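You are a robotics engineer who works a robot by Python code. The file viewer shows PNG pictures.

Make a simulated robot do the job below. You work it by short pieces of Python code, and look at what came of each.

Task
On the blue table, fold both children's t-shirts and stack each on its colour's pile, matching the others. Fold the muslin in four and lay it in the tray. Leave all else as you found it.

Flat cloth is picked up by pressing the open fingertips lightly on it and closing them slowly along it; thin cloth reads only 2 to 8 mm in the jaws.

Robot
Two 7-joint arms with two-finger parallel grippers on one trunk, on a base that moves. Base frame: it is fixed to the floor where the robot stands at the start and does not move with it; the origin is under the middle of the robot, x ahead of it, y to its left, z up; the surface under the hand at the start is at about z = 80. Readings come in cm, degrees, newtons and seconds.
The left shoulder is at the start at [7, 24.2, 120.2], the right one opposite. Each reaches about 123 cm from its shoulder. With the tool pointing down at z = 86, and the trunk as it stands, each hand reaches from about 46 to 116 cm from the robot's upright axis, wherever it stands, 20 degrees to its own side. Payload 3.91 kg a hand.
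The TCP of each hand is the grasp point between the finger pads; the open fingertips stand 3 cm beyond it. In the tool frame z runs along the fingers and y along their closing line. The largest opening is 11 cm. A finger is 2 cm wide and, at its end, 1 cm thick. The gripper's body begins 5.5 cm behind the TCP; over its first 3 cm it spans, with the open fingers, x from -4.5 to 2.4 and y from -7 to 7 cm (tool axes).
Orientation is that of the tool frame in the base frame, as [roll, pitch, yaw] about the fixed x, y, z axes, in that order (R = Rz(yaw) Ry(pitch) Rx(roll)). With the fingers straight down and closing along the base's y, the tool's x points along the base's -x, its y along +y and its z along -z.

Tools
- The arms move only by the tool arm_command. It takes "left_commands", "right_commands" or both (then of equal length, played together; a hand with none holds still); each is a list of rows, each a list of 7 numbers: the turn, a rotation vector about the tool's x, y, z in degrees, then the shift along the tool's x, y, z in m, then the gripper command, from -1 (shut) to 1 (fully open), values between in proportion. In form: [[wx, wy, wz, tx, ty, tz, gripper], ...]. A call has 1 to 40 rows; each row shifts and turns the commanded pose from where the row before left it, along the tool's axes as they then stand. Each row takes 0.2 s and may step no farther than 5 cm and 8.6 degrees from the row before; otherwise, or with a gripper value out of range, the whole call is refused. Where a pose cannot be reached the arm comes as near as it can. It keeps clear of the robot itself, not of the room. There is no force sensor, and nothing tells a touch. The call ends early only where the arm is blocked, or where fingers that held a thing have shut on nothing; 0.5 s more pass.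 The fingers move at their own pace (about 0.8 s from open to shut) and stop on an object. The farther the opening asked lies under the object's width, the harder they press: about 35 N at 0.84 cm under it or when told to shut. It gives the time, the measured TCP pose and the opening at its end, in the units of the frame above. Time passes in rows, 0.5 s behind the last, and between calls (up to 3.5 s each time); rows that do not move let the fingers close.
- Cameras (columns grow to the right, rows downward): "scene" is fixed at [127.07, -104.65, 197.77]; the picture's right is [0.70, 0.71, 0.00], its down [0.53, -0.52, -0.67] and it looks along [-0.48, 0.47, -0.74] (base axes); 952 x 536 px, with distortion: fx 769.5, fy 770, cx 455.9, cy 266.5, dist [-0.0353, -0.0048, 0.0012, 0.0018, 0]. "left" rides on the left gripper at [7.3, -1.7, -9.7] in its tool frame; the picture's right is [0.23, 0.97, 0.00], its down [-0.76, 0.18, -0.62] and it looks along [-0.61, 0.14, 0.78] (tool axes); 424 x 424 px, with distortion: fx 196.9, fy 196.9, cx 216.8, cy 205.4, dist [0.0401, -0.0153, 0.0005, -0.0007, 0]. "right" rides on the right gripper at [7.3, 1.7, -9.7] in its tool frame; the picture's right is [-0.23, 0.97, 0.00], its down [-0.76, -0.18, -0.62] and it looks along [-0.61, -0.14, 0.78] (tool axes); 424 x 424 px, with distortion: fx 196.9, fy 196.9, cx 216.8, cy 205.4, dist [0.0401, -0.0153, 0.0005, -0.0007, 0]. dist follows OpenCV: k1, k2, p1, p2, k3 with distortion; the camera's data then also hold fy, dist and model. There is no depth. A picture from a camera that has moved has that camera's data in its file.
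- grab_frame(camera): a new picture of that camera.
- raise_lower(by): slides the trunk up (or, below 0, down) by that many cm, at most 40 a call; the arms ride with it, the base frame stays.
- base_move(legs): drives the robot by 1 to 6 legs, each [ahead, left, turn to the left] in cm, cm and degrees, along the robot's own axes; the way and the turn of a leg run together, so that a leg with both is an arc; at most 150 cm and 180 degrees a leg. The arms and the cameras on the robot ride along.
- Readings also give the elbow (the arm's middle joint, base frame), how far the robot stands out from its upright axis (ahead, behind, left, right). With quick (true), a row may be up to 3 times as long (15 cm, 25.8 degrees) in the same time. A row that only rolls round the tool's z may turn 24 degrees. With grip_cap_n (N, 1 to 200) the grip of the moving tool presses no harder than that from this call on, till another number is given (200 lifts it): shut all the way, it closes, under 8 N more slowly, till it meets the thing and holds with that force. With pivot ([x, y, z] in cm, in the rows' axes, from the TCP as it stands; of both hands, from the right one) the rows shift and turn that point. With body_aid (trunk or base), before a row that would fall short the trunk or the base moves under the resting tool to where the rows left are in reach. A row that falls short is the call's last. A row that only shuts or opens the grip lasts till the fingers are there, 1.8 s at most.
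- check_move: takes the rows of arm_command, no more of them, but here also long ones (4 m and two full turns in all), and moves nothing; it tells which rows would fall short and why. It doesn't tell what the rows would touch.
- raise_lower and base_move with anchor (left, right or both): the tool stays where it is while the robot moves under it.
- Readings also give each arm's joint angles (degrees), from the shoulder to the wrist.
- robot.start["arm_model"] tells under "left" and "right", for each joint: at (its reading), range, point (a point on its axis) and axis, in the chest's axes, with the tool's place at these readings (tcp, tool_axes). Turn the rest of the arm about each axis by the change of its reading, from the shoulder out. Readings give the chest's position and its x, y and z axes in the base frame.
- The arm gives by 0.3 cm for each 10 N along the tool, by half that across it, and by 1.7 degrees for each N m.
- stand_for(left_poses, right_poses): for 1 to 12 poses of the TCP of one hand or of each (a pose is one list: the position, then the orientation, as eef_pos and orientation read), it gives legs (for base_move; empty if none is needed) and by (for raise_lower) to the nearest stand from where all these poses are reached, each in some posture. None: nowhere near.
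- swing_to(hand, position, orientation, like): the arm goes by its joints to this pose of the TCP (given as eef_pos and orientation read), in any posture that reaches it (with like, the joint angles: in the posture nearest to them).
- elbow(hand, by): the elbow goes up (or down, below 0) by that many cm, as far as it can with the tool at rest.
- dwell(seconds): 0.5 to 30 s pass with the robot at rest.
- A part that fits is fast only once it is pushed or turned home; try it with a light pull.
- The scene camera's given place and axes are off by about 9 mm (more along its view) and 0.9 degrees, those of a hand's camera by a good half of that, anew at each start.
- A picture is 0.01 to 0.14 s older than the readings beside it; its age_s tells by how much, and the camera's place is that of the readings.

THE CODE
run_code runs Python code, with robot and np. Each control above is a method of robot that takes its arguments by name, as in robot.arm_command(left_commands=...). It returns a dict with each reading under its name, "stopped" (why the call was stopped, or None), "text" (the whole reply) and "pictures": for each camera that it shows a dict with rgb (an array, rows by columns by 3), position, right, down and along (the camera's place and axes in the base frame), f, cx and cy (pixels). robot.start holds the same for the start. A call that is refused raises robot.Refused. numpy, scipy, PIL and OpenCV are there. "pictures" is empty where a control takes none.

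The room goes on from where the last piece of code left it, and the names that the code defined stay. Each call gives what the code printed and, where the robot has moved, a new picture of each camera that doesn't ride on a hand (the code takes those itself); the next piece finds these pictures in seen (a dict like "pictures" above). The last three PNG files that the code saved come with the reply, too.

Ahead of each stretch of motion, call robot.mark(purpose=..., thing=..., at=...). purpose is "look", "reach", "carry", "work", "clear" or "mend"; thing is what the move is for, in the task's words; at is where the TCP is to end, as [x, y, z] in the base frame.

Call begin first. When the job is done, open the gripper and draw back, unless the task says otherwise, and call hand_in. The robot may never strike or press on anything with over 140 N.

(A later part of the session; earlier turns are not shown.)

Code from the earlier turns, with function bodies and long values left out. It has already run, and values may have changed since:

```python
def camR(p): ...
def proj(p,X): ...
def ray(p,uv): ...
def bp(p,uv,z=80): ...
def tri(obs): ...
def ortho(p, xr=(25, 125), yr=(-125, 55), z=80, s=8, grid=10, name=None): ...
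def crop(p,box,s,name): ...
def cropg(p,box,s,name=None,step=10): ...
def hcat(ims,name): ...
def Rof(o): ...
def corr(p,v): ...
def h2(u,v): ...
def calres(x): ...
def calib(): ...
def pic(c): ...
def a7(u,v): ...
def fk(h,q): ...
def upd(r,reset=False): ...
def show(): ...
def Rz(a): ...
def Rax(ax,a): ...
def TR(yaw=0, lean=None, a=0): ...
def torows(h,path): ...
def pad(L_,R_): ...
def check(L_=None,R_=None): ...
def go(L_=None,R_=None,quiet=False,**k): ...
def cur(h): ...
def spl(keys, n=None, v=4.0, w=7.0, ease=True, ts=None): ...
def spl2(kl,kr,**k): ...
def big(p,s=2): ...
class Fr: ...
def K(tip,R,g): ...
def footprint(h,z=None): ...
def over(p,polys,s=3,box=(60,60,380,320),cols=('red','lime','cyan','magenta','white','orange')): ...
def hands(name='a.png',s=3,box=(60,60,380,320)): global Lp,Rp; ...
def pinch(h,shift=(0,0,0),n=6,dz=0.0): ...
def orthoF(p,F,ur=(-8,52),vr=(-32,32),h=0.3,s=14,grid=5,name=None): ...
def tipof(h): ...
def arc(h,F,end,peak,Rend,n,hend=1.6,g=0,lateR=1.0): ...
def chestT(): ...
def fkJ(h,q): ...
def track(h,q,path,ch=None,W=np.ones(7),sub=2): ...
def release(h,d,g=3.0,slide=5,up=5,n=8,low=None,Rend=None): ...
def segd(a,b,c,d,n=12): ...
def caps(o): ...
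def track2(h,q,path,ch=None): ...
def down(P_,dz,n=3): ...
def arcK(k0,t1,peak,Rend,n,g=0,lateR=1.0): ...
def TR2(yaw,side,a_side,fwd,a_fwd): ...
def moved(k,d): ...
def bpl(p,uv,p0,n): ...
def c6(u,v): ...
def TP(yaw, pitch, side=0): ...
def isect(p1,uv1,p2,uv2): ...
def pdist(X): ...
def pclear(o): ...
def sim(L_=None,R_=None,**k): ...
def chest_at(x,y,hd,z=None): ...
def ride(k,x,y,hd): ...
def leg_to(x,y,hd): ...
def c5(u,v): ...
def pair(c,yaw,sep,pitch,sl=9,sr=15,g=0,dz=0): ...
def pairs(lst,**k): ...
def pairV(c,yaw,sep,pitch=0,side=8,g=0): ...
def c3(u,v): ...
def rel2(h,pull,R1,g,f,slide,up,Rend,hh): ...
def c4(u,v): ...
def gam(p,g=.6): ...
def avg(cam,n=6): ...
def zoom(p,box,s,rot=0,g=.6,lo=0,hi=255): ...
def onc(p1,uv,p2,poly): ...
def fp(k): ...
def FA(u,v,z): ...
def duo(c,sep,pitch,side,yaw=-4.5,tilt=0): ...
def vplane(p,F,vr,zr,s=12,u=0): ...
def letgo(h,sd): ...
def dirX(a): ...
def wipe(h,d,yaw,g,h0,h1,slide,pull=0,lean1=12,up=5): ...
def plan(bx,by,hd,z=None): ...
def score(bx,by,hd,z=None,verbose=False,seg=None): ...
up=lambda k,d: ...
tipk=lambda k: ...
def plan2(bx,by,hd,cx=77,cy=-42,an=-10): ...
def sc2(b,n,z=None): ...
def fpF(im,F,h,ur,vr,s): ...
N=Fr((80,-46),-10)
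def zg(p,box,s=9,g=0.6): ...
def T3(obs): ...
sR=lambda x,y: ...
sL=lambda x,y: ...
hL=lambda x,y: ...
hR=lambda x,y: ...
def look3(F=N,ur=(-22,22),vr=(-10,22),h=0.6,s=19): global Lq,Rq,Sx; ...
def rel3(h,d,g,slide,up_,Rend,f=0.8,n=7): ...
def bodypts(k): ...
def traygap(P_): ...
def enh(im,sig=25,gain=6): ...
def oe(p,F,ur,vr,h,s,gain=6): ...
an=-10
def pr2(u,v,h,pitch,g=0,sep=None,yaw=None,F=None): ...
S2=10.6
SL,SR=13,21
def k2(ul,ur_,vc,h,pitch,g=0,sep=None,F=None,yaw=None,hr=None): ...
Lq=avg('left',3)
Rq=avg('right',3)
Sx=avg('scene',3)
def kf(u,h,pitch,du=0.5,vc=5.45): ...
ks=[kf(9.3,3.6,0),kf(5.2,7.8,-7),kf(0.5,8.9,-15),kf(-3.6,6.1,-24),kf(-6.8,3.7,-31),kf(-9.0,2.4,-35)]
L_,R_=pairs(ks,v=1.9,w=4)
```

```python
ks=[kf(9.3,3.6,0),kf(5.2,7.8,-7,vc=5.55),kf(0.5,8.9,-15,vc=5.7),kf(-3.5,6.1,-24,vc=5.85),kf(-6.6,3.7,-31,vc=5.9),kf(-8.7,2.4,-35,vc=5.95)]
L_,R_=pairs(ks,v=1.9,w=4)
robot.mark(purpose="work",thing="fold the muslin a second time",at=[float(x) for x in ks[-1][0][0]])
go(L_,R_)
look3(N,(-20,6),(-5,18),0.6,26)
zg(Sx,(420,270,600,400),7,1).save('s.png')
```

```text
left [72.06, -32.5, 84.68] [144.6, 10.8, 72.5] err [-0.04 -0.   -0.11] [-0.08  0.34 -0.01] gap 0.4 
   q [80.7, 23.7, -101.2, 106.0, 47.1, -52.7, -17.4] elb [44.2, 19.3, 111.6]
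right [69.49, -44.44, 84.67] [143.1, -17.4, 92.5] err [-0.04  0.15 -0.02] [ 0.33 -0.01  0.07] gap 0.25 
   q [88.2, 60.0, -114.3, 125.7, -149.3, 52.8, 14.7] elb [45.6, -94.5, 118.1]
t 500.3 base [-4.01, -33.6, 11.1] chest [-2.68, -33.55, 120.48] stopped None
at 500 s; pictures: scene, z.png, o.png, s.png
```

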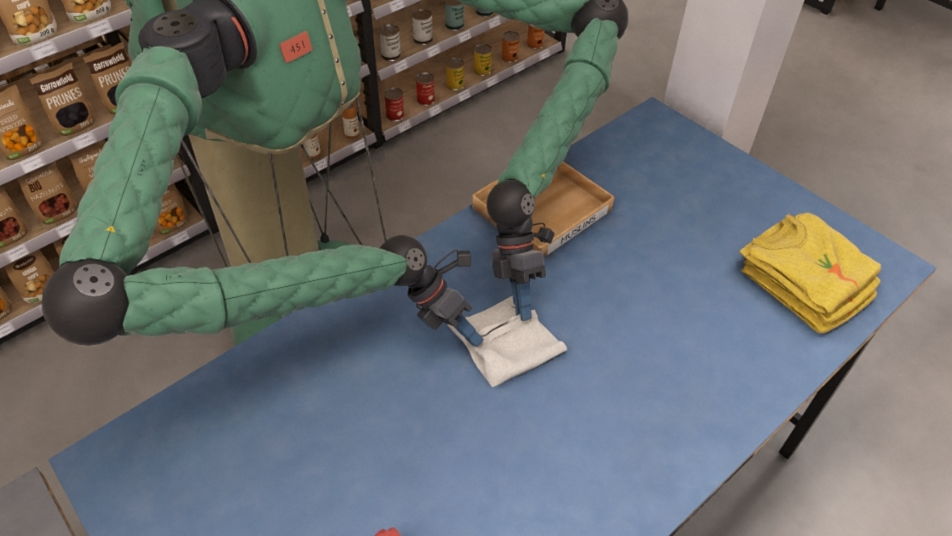

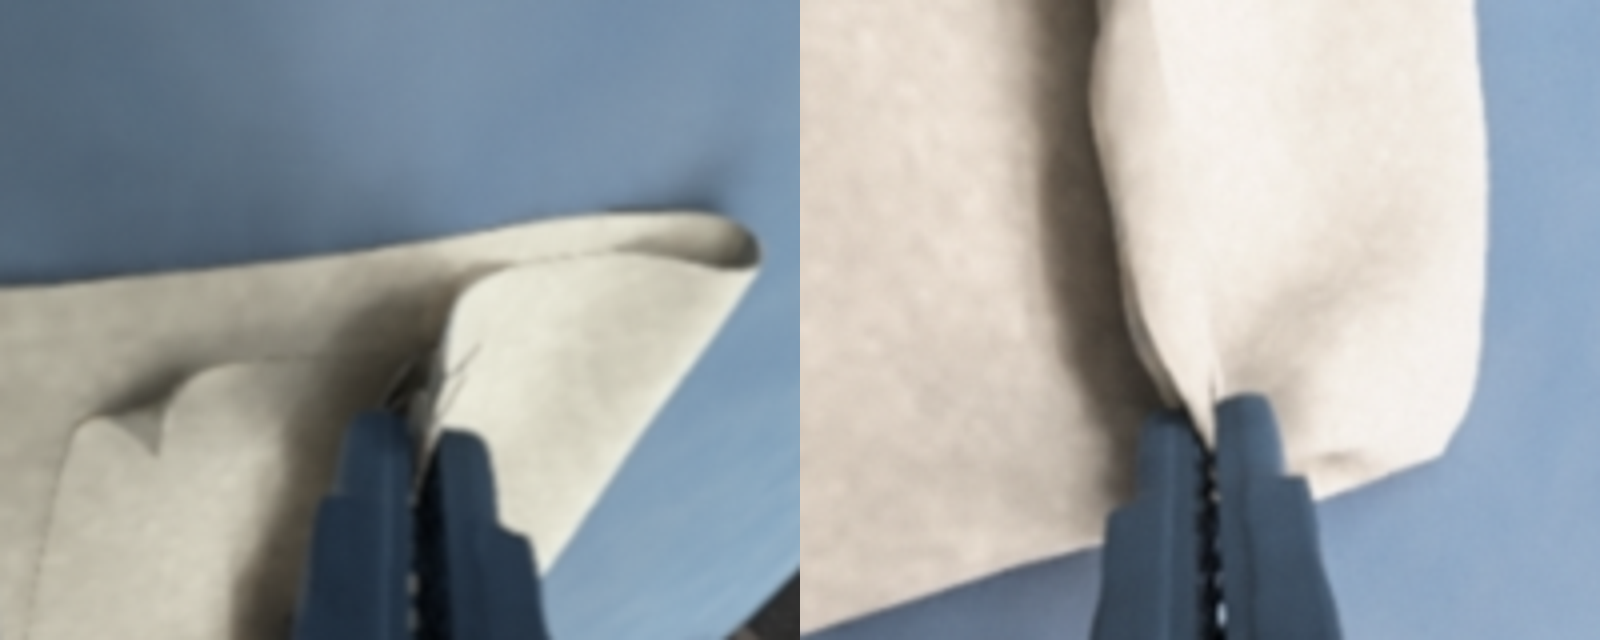

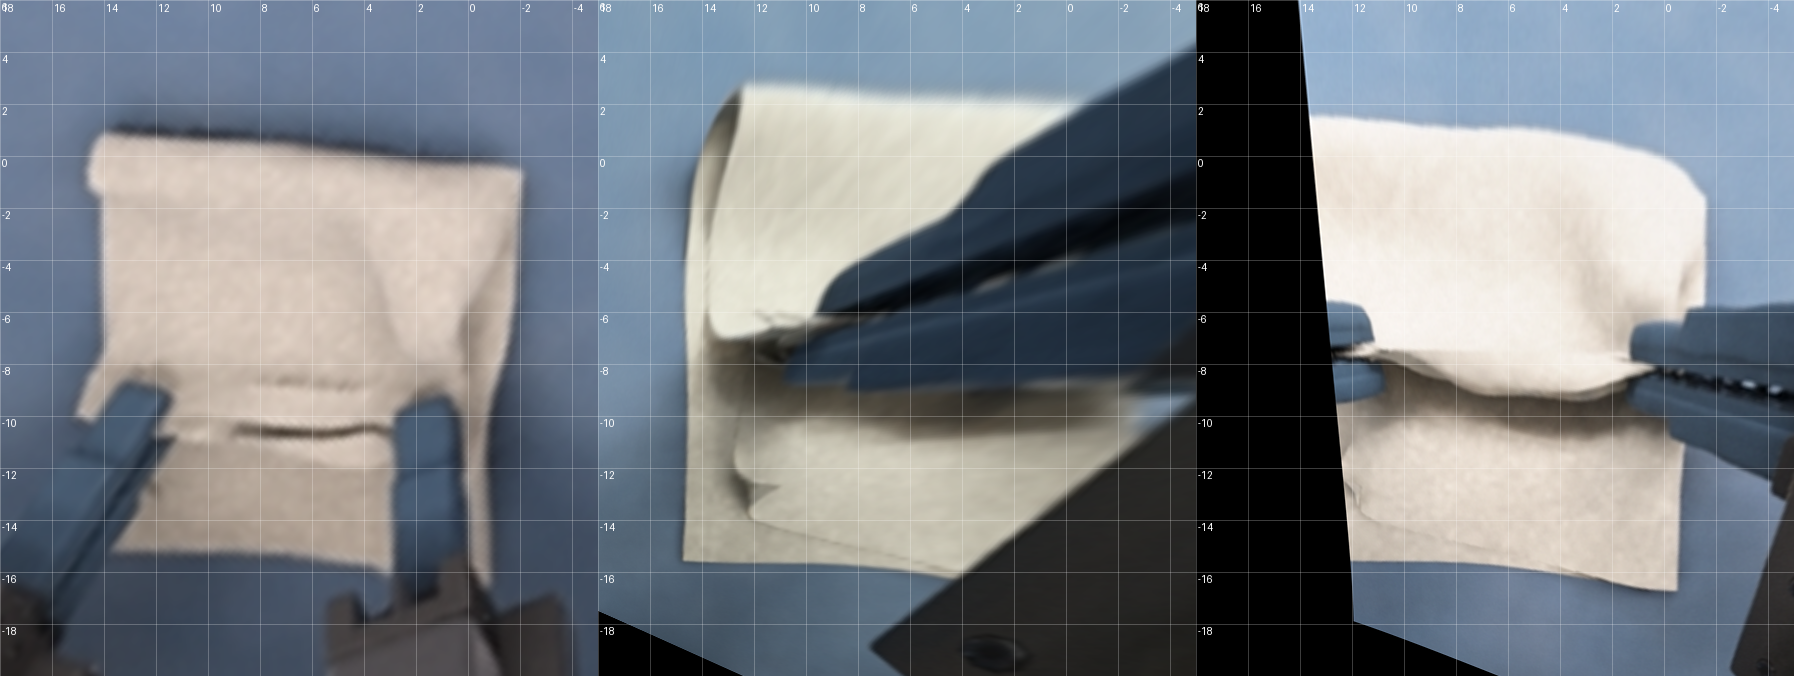

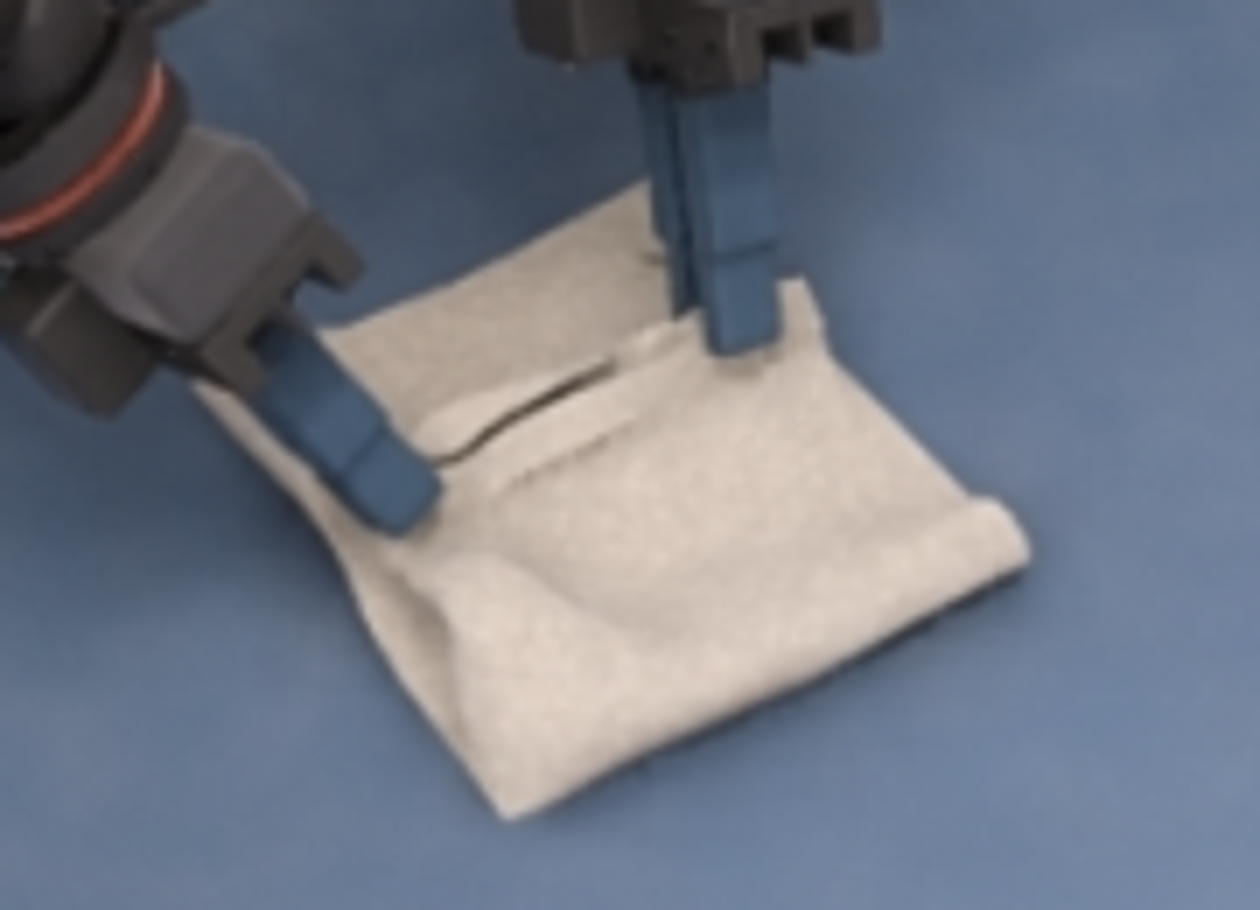

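```python
ks=[k2(-10.6,-11.2,6.1,1.85,-35),k2(-12.3,-12.9,6.25,1.6,-35)]
L_,R_=pairs(ks,n=5); sim(L_,R_); print('tray',traygap(L_),'body low',min(bodypts(k)[:,2].min() for k in L_+R_)-80)
go(L_,R_)
look3(N,(-20,6),(-5,18),0.6,26)
zg(Sx,(420,270,600,400),7,1).save('s.png')
```

```text
min clearance 3.3 (parts 2,4) at row 0
L elbow min z 110.5 at [ 43.13  20.74 110.46] end [ 43.13  20.74 110.46] miss 0.0 
   qmin [  79.   23. -102.  105.   44.  -54.  -18.] qmax [  80.   25. -101.  109.   47.  -52.  -15.] qend [  79.   25. -102.  109.   44.  -54.  -15.]
R elbow min z 117.0 at [ 45.8  -94.21 117.  ] end [ 45.8  -94.21 117.  ] miss 0.0 
   qmin [  86.   60. -115.  125. -152.   52.   14.] qmax [  88.   60. -115.  128. -149.   55.   18.] qend [  86.   60. -115.  128. -152.   55.   18.]
pillar clearance 20.1 at row 4
tray 3.0330244178576464 body low 2.7642813488167235
left [68.37, -31.53, 83.85] [144.6, 10.8, 72.5] err [ 0.01  0.   -0.14] [-0.08  0.34 -0.01] gap 0.4 
   q [79.9, 25.9, -102.1, 110.9, 43.8, -54.1, -14.3] elb [42.9, 21.1, 110.9]
right [65.71, -43.48, 83.86] [143.1, -17.4, 92.5] err [ 0.02  0.12 -0.03] [ 0.33 -0.01  0.07] gap 0.25 
   q [85.7, 60.0, -113.8, 129.5, -153.0, 56.3, 17.8] elb [45.5, -94.6, 116.7]
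t 502.0 base [-4.01, -33.6, 11.1] chest [-2.71, -33.53, 120.41] stopped None
at 502 s; pictures: scene, z.png, o.png, s.png
```

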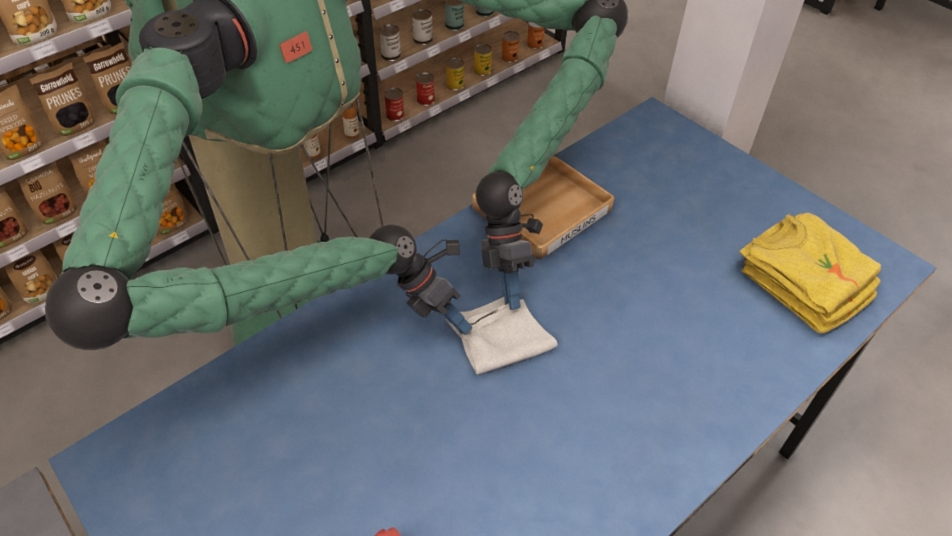

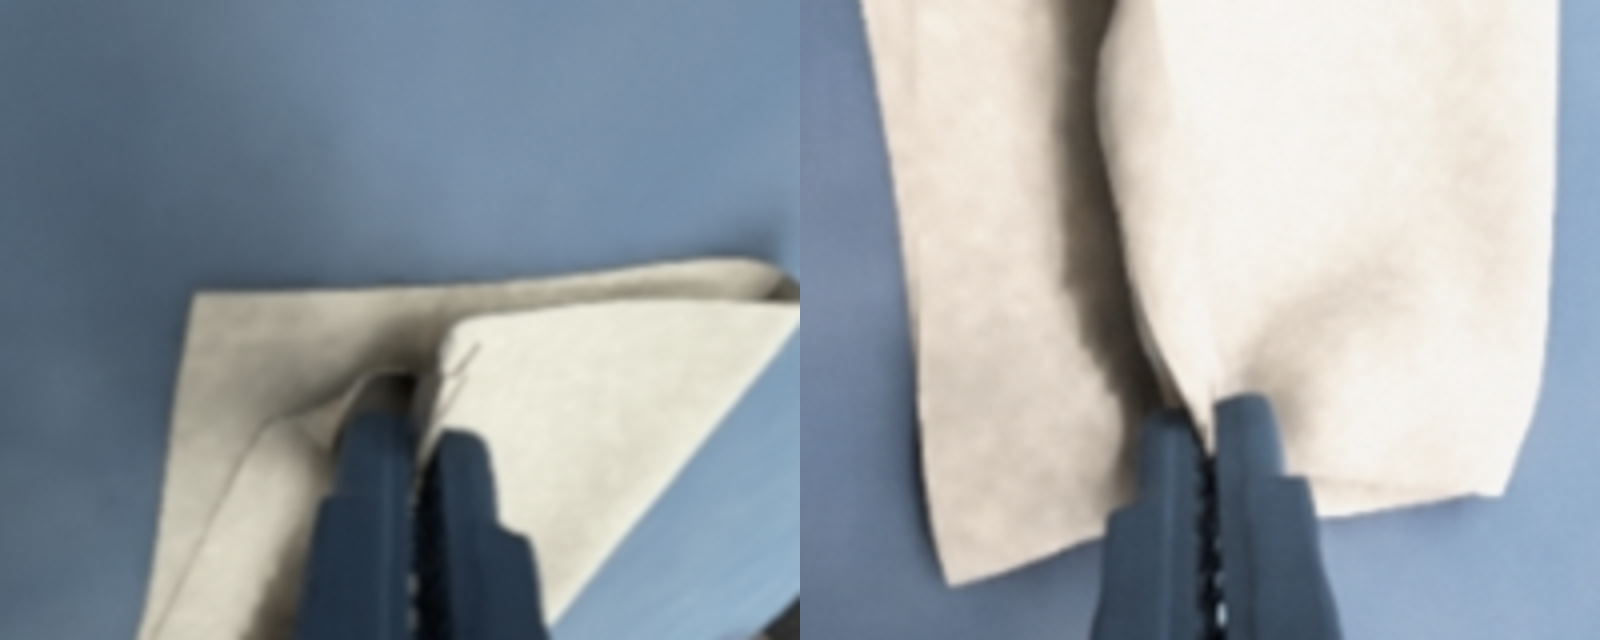

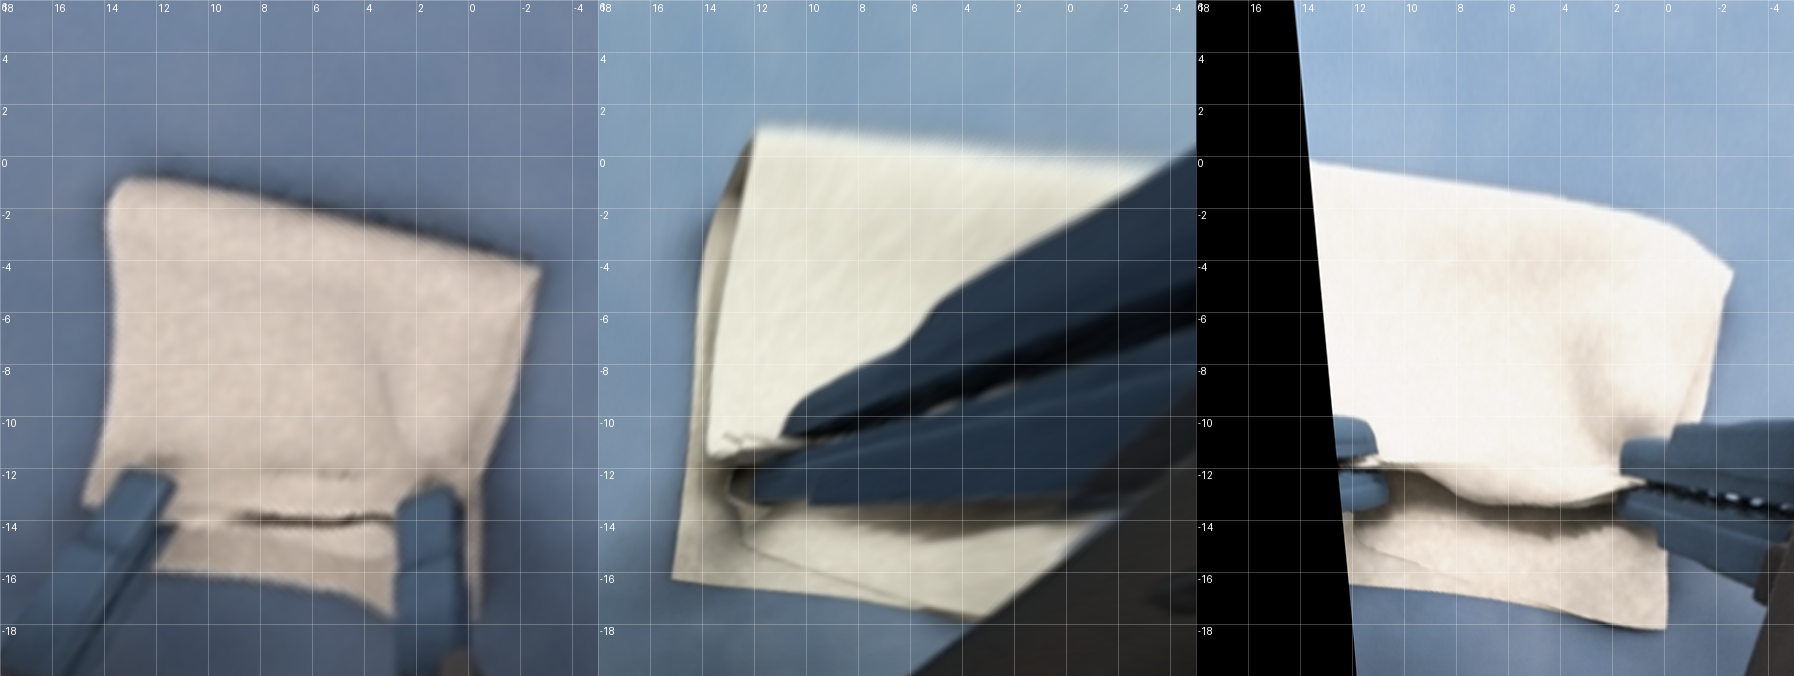

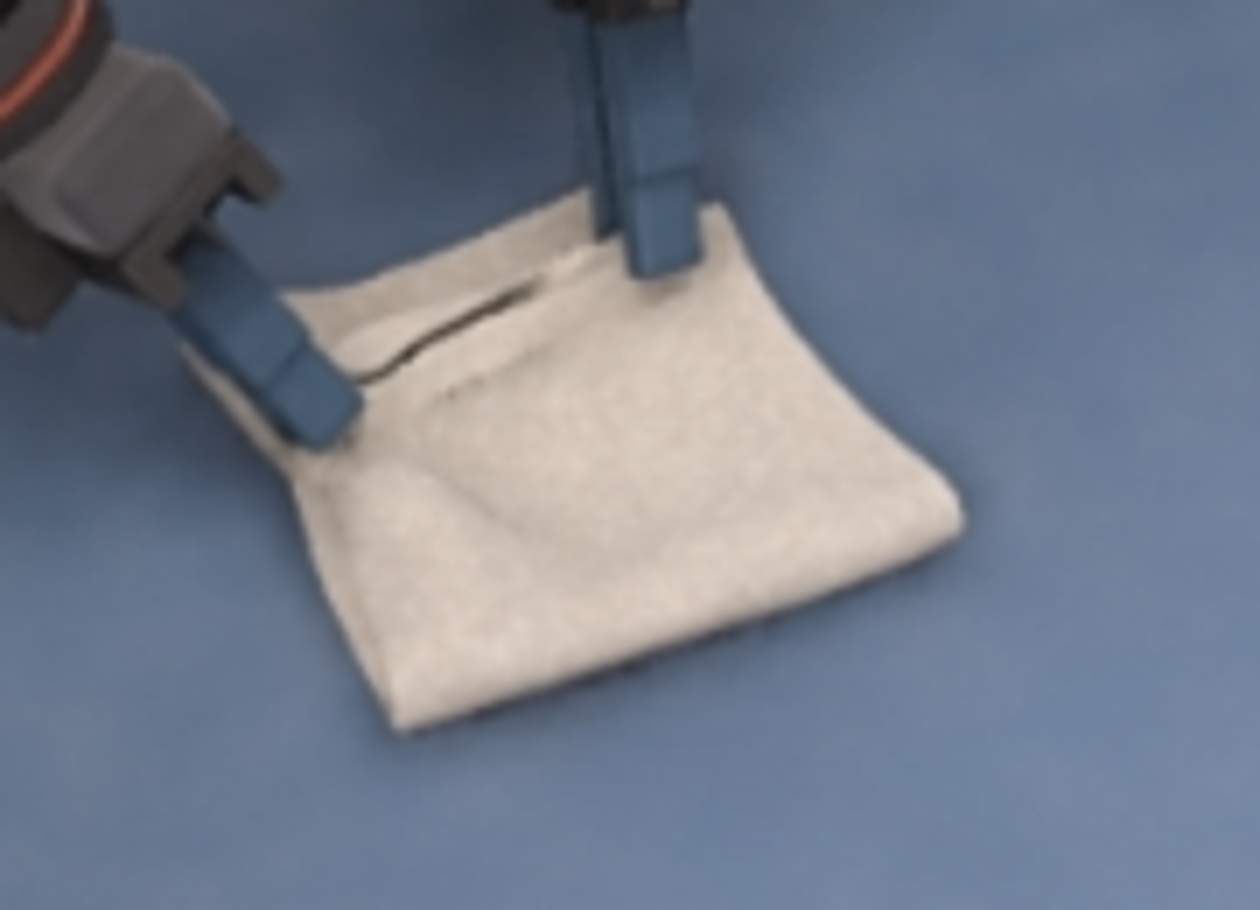

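```python
ks=[k2(-12.7,-13.9,6.4,3.7,-35,yaw=-12),k2(-13.3,-14.6,6.5,3.0,-35,yaw=-14),k2(-13.6,-14.9,6.55,1.6,-35,yaw=-15)]
L_,R_=pairs(ks,n=7); sim(L_,R_); check(L_,R_); print('tray',traygap(L_),'body low',min(bodypts(k)[:,2].min() for k in L_+R_)-80)
go(L_,R_)
look3(N,(-22,4),(-5,18),0.6,26)
zg(Sx,(420,270,600,400),7,1).save('s.png')
```

```text
min clearance 3.3 (parts 2,4) at row 0
L elbow min z 111.1 at [ 43.21  20.82 111.09] end [ 42.51  21.96 111.39] miss 0.0 
   qmin [  80.   25. -103.  110.   45.  -54.  -20.] qmax [  82.   27. -102.  111.   47.  -50.  -15.] qend [  81.   27. -103.  111.   46.  -50.  -20.]
R elbow min z 115.4 at [ 46.32 -93.46 115.44] end [ 46.32 -93.46 115.44] miss 0.0 
   qmin [  83.   58. -114.  129. -154.   56.   17.] qmax [  87.   60. -112.  131. -151.   62.   23.] qend [  83.   59. -112.  130. -154.   62.   23.]
pillar clearance 19.1 at row 5
left 7 rows; max step 0.01 1.2
right 7 rows; max step 0.011 1.2
every row is in reach
tray 3.0330244178576464 body low 2.7642813488167377
left [67.25, -30.9, 83.87] [144.4, 10.7, 67.6] err [ 0.03 -0.02 -0.12] [-0.04  0.12  0.12] gap 0.4 
   q [80.3, 27.5, -102.8, 112.1, 45.3, -51.1, -19.2] elb [42.2, 22.3, 111.4]
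right [63.74, -42.71, 83.83] [142.9, -17.3, 87.7] err [ 0.03  0.09 -0.06] [ 0.22 -0.23  0.22] gap 0.25 
   q [84.2, 58.5, -113.1, 131.7, -155.3, 62.8, 24.1] elb [46.4, -93.5, 116.0]
t 504.5 base [-4.01, -33.6, 11.1] chest [-2.73, -33.51, 120.47] stopped None
at 505 s; pictures: scene, z.png, o.png, s.png
```

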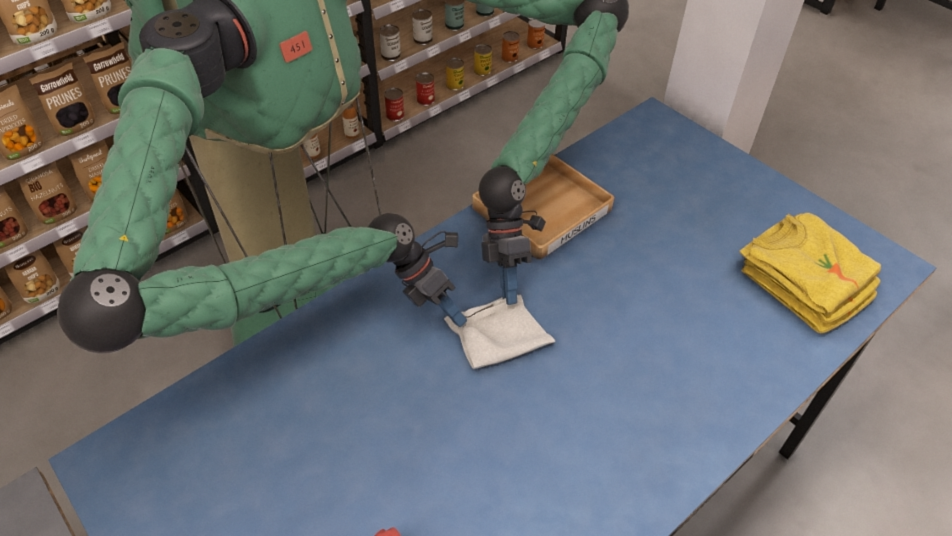

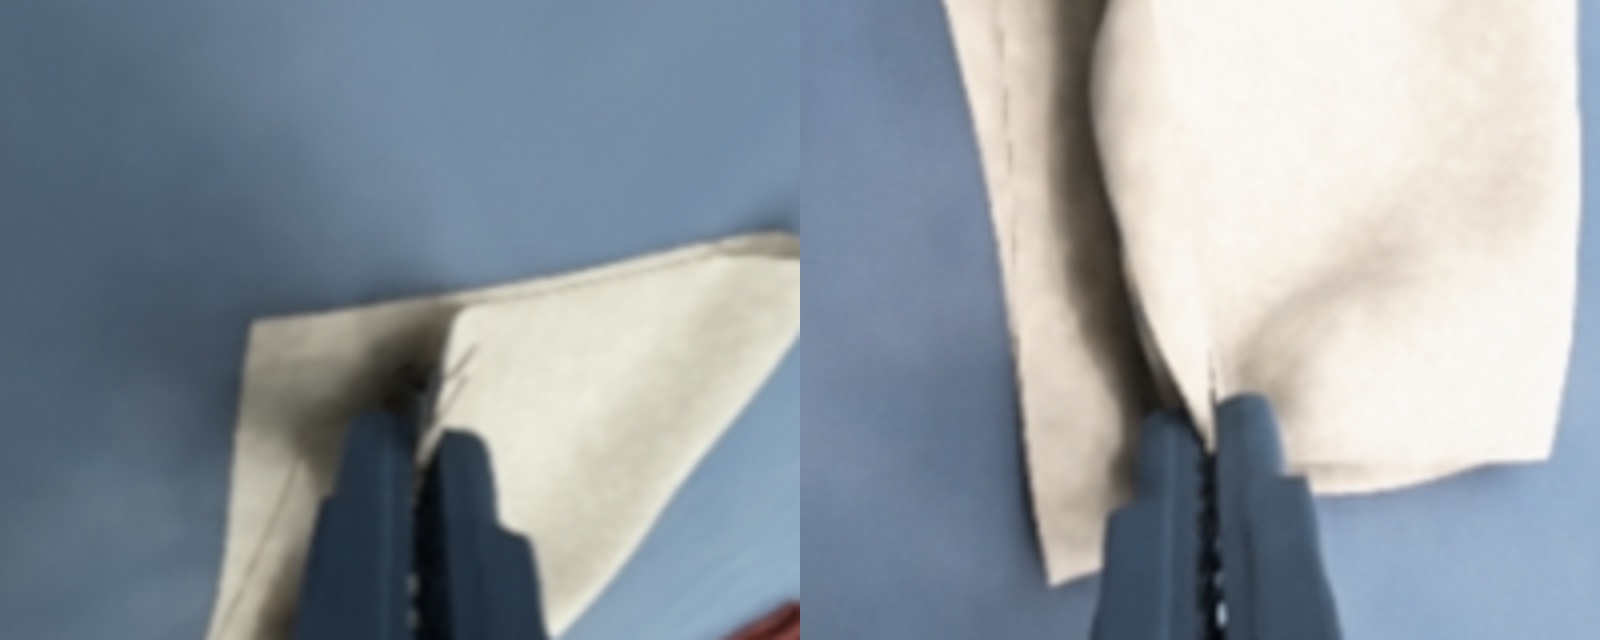

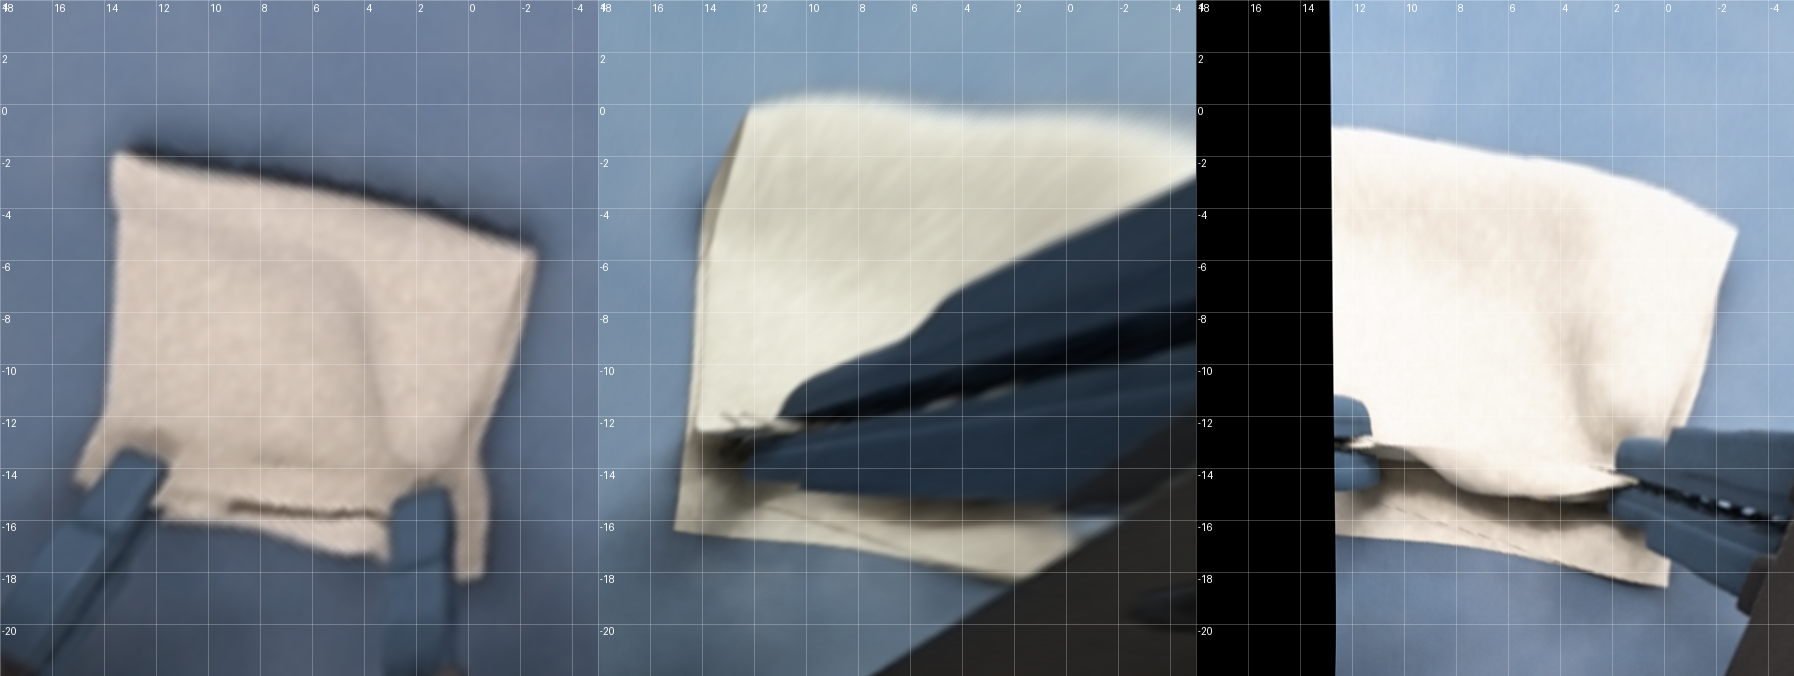

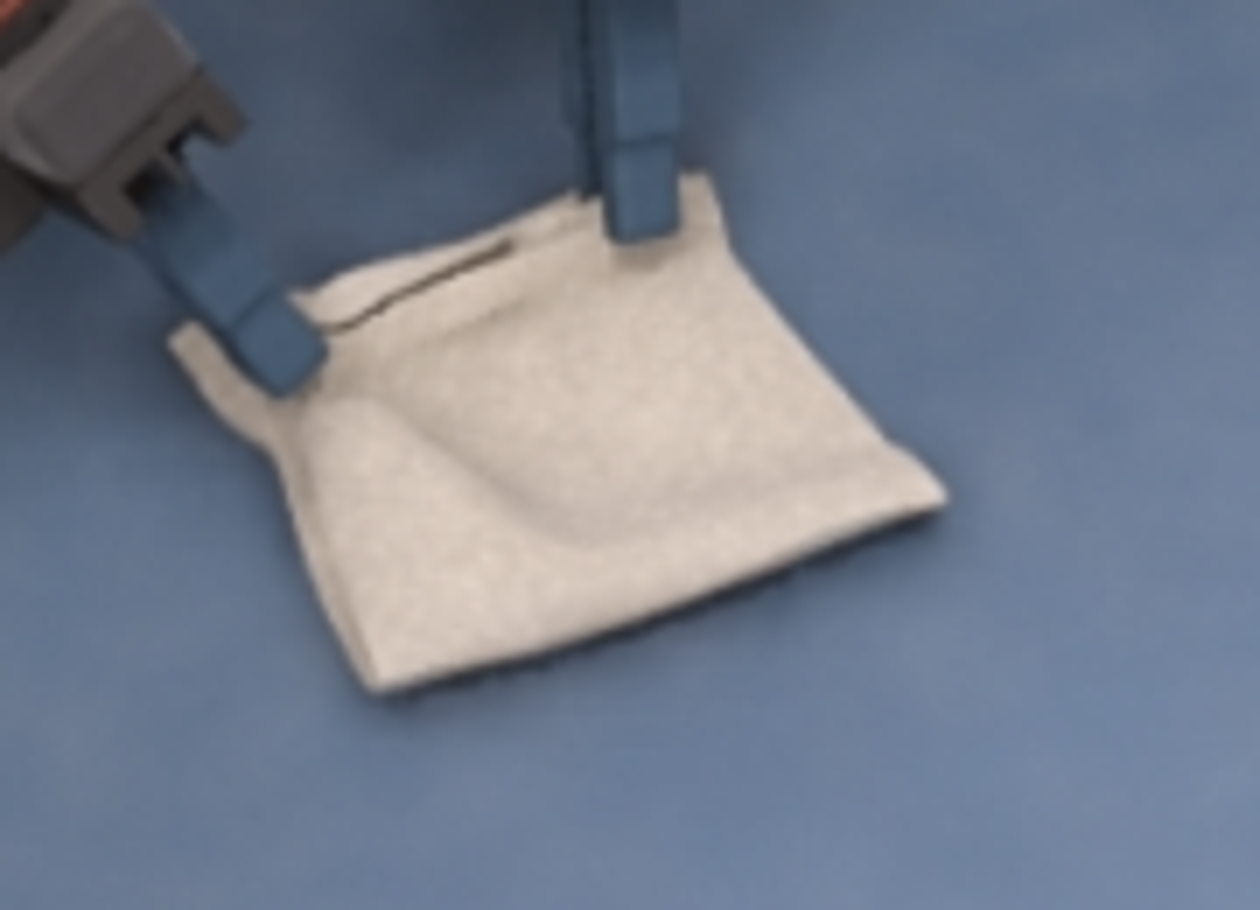

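```python
d=-Rz(-15)[:,0]
def rel4(h,d,g,slide,up_,R1,Rend,f=0.9,n=7):
    p,R,_=cur(h); t=tipof(h); yv=R[:,1]*np.sign(R[2,1]); t1=t+yv*(g-.3)/2*f
    out=[K(t+(t1-t)*.4,R,g*.45),K(t+(t1-t)*.8,R,g*.85),K(t1,R,g),K(t1,R,g)]
    return out+spl([K(t1,R,g),K(t1+d*slide+[0,0,.2],R1,g),K(t1+d*(slide+0.3)+[0,0,up_],Rend,g)],n=n)
L_=rel4('left',d,4,3.8,5.5,TP(-15,-30,SL),TP(-16,-17,SL)); R_=rel4('right',d,4,3.8,5.5,TP(-15,-30,-SR),TP(-16,-17,-SR))
sim(L_,R_); check(L_,R_); print('tray',traygap(L_),'body low',min(bodypts(k)[:,2].min() for k in L_+R_)-80)
robot.mark(purpose="clear",thing="muslin folded in four",at=[float(x) for x in L_[-1][0]])
go(L_,R_)
look3(N,(-22,4),(-5,18),0.6,26)
zg(Sx,(420,270,600,400),7,1).save('s.png')
```

```text
min clearance 3.3 (parts 2,4) at row 10
L elbow min z 111.5 at [ 42.66  21.76 111.51] end [ 43.97  21.07 118.56] miss 0.0 
   qmin [  81.   26. -103.  109.   47.  -59.  -31.] qmax [  89.   28. -102.  113.   77.  -50.  -21.] qend [  89.   26. -102.  109.   77.  -59.  -31.]
R elbow min z 116.3 at [ 46.44 -93.39 116.26] end [ 45.33 -94.75 120.77] miss 0.0 
   qmin [  85.   58. -113.  129. -154.   58.   15.] qmax [  93.   61. -110.  132. -123.   62.   23.] qend [  93.   61. -110.  131. -123.   58.   15.]
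pillar clearance 18.6 at row 5
left 11 rows; max step 0.022 3.4
right 11 rows; max step 0.022 3.4
every row is in reach
tray 3.4150263244674335 body low 3.146283255426539
left [65.41, -30.37, 90.72] [162.8, 12.5, 70.0] err [ 0.02  0.01 -0.13] [ 0.    0.23 -0.19] gap 3.97 
   q [88.9, 26.2, -101.5, 110.9, 76.1, -59.2, -30.7] elb [43.7, 21.4, 118.8]
right [61.8, -42.16, 90.68] [161.7, -20.1, 80.6] err [-0.02  0.12 -0.05] [ 0.03 -0.16  0.14] gap 4.03 
   q [93.4, 60.7, -110.6, 132.8, -124.3, 59.2, 15.8] elb [45.3, -94.9, 121.0]
t 507.5 base [-4.01, -33.6, 11.1] chest [-2.71, -33.52, 120.42] stopped None
at 508 s; pictures: scene, z.png, o.png, s.png
```

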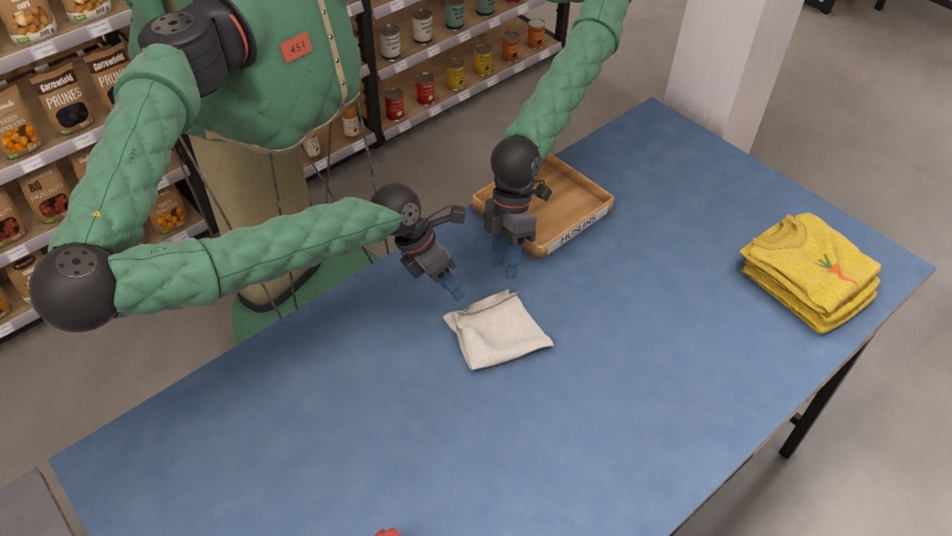

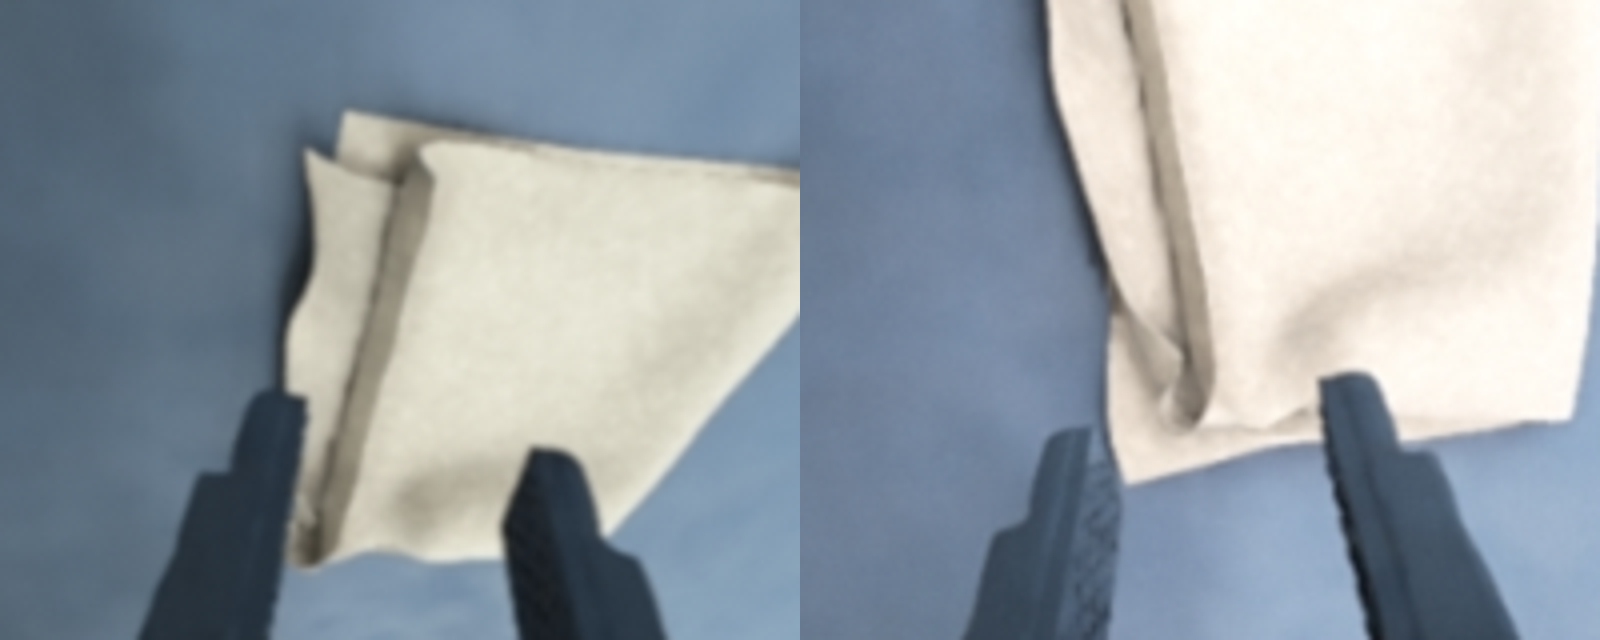

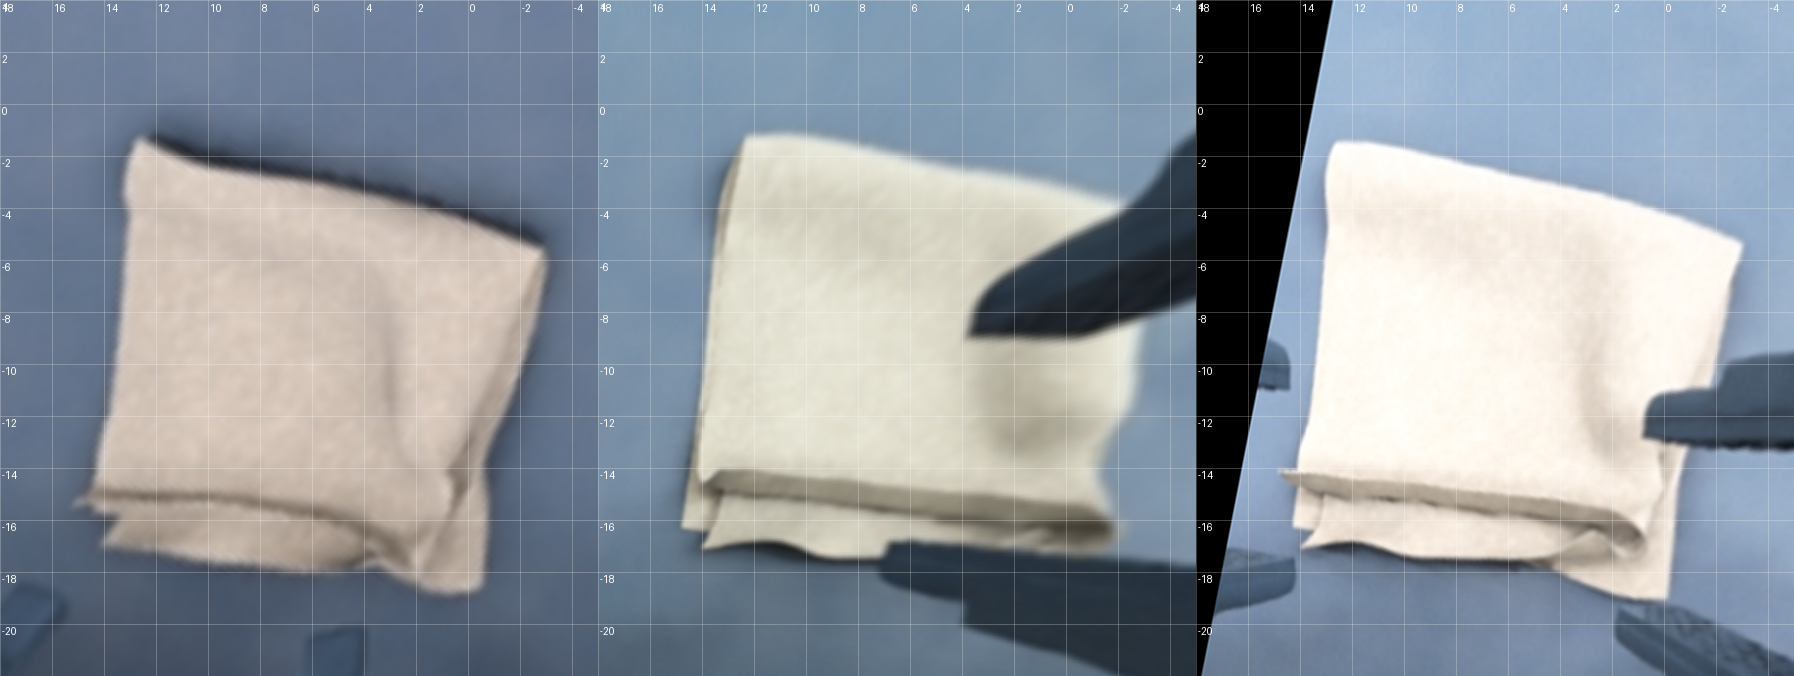

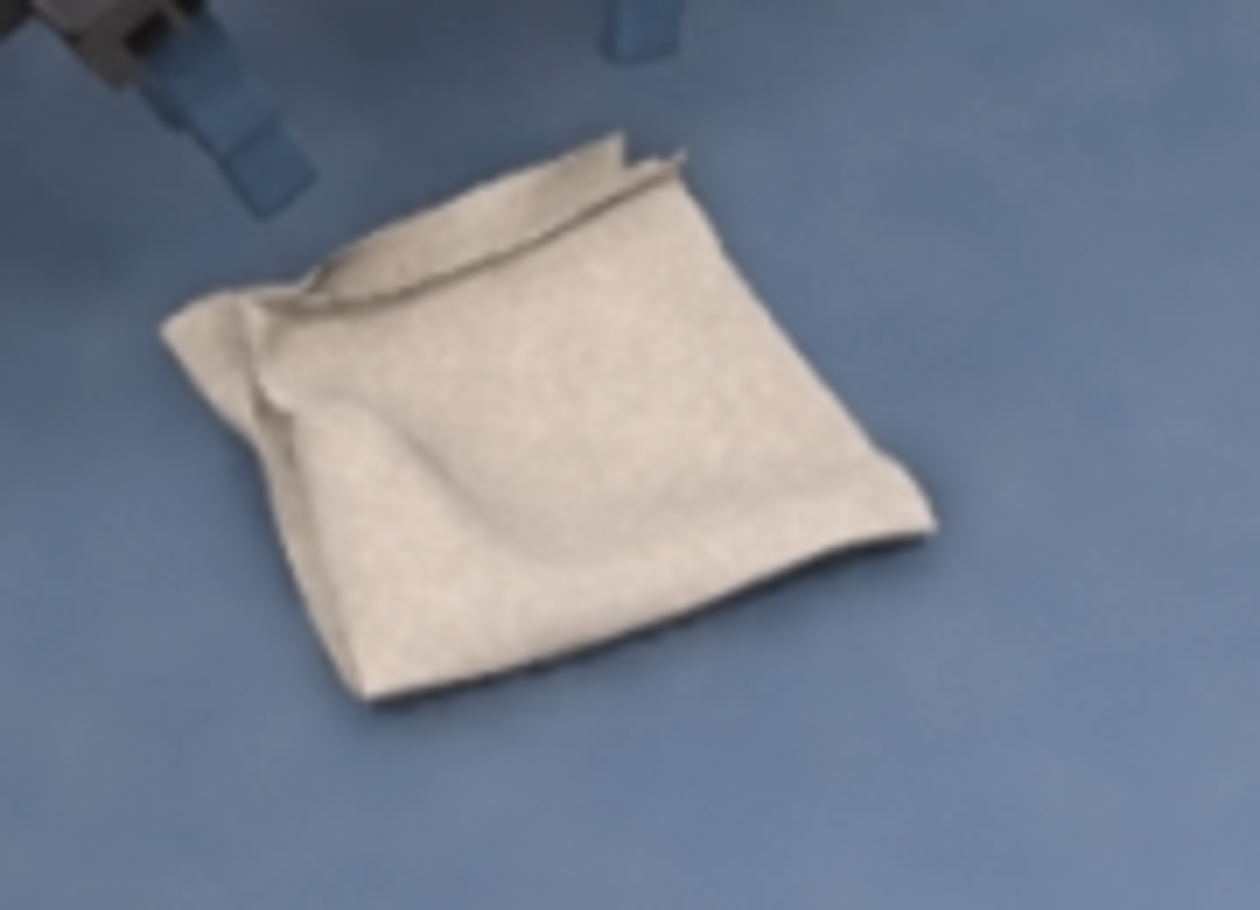

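```python
Q=Fr(N(-3.13,5.0,0)[:2],-23.4); S2=10.9; SL,SR=12.5,20.5
def kq(F,u,v,h,pitch,g=0,yaw=None,dh=0.0):
    yaw=F.a if yaw is None else yaw
    a,b=pair(F(u,v,h),yaw,S2,pitch,SL,SR,g); return a,(b[0]+[0,0,dh],b[1],b[2])
print(Q.a)
ks=[kq(Q,-6,0.3,7.5,-3,3.7,-21),kq(Q,-1.5,0,4.6,4,3.6),kq(Q,-1.1,0,3.0,5,3.6)]
L_,R_=pairs(ks,v=3,w=5); print(len(L_)); sim(L_,R_)
robot.mark(purpose="reach",thing="folded muslin's far edge",at=[float(x) for x in Q(-1.1,0,3.4)])
go(L_,R_)
Lq=avg('left',3);Rq=avg('right',3);Sx=avg('scene',3)
ur,vr,s=(-8,4),(-10,10),32
hcat([fpF(fpF(orthoF(p,Q,ur,vr,1.0,s,grid=1),Q,'left',ur,vr,s),Q,'right',ur,vr,s) for p in(Sx,Lq,Rq)],'o.png')
hcat([zg(Lq,(120,70,320,230),4,1),zg(Rq,(120,70,320,230),4,1)],'z.png')
```

```text
-23.4
8
min clearance 3.2 (parts 2,4) at row 7
L elbow min z 114.9 at [ 50.55   5.55 114.94] end [ 50.55   5.55 114.94] miss 0.0 
   qmin [  85.    8. -101.   71.   79.  -76.  -62.] qmax [  89.   25. -100.  108.  102.  -60.  -34.] qend [  85.    8. -100.   71.  102.  -76.  -62.]
R elbow min z 119.4 at [ 47.34 -92.71 119.38] end [ 47.34 -92.71 119.38] miss 0.0 
   qmin [  90.   58. -111.  107. -121.   52.   -8.] qmax [  94.   60. -109.  130.  -88.   58.   14.] qend [  90.   58. -109.  107.  -88.   52.   -8.]
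pillar clearance 20.0 at row 0
left [79.29, -34.54, 85.8] [-174.9, 12.6, 67.5] err [-0.14  0.06 -0.12] [-0.14  0.04 -0.2 ] gap 3.69 
   q [85.0, 9.1, -99.7, 74.5, 101.3, -76.0, -61.0] elb [50.2, 6.7, 115.3]
right [74.39, -46.08, 85.78] [-174.8, -20.7, 64.8] err [-0.03  0.08 -0.02] [ 0.2  -0.24  0.02] gap 3.72 
   q [90.0, 58.4, -108.1, 109.2, -89.3, 52.5, -6.3] elb [46.9, -93.3, 119.4]
t 509.6 base [-4.01, -33.6, 11.1] chest [-2.53, -33.63, 120.51] stopped None
at 510 s; pictures: scene, o.png, z.png
```

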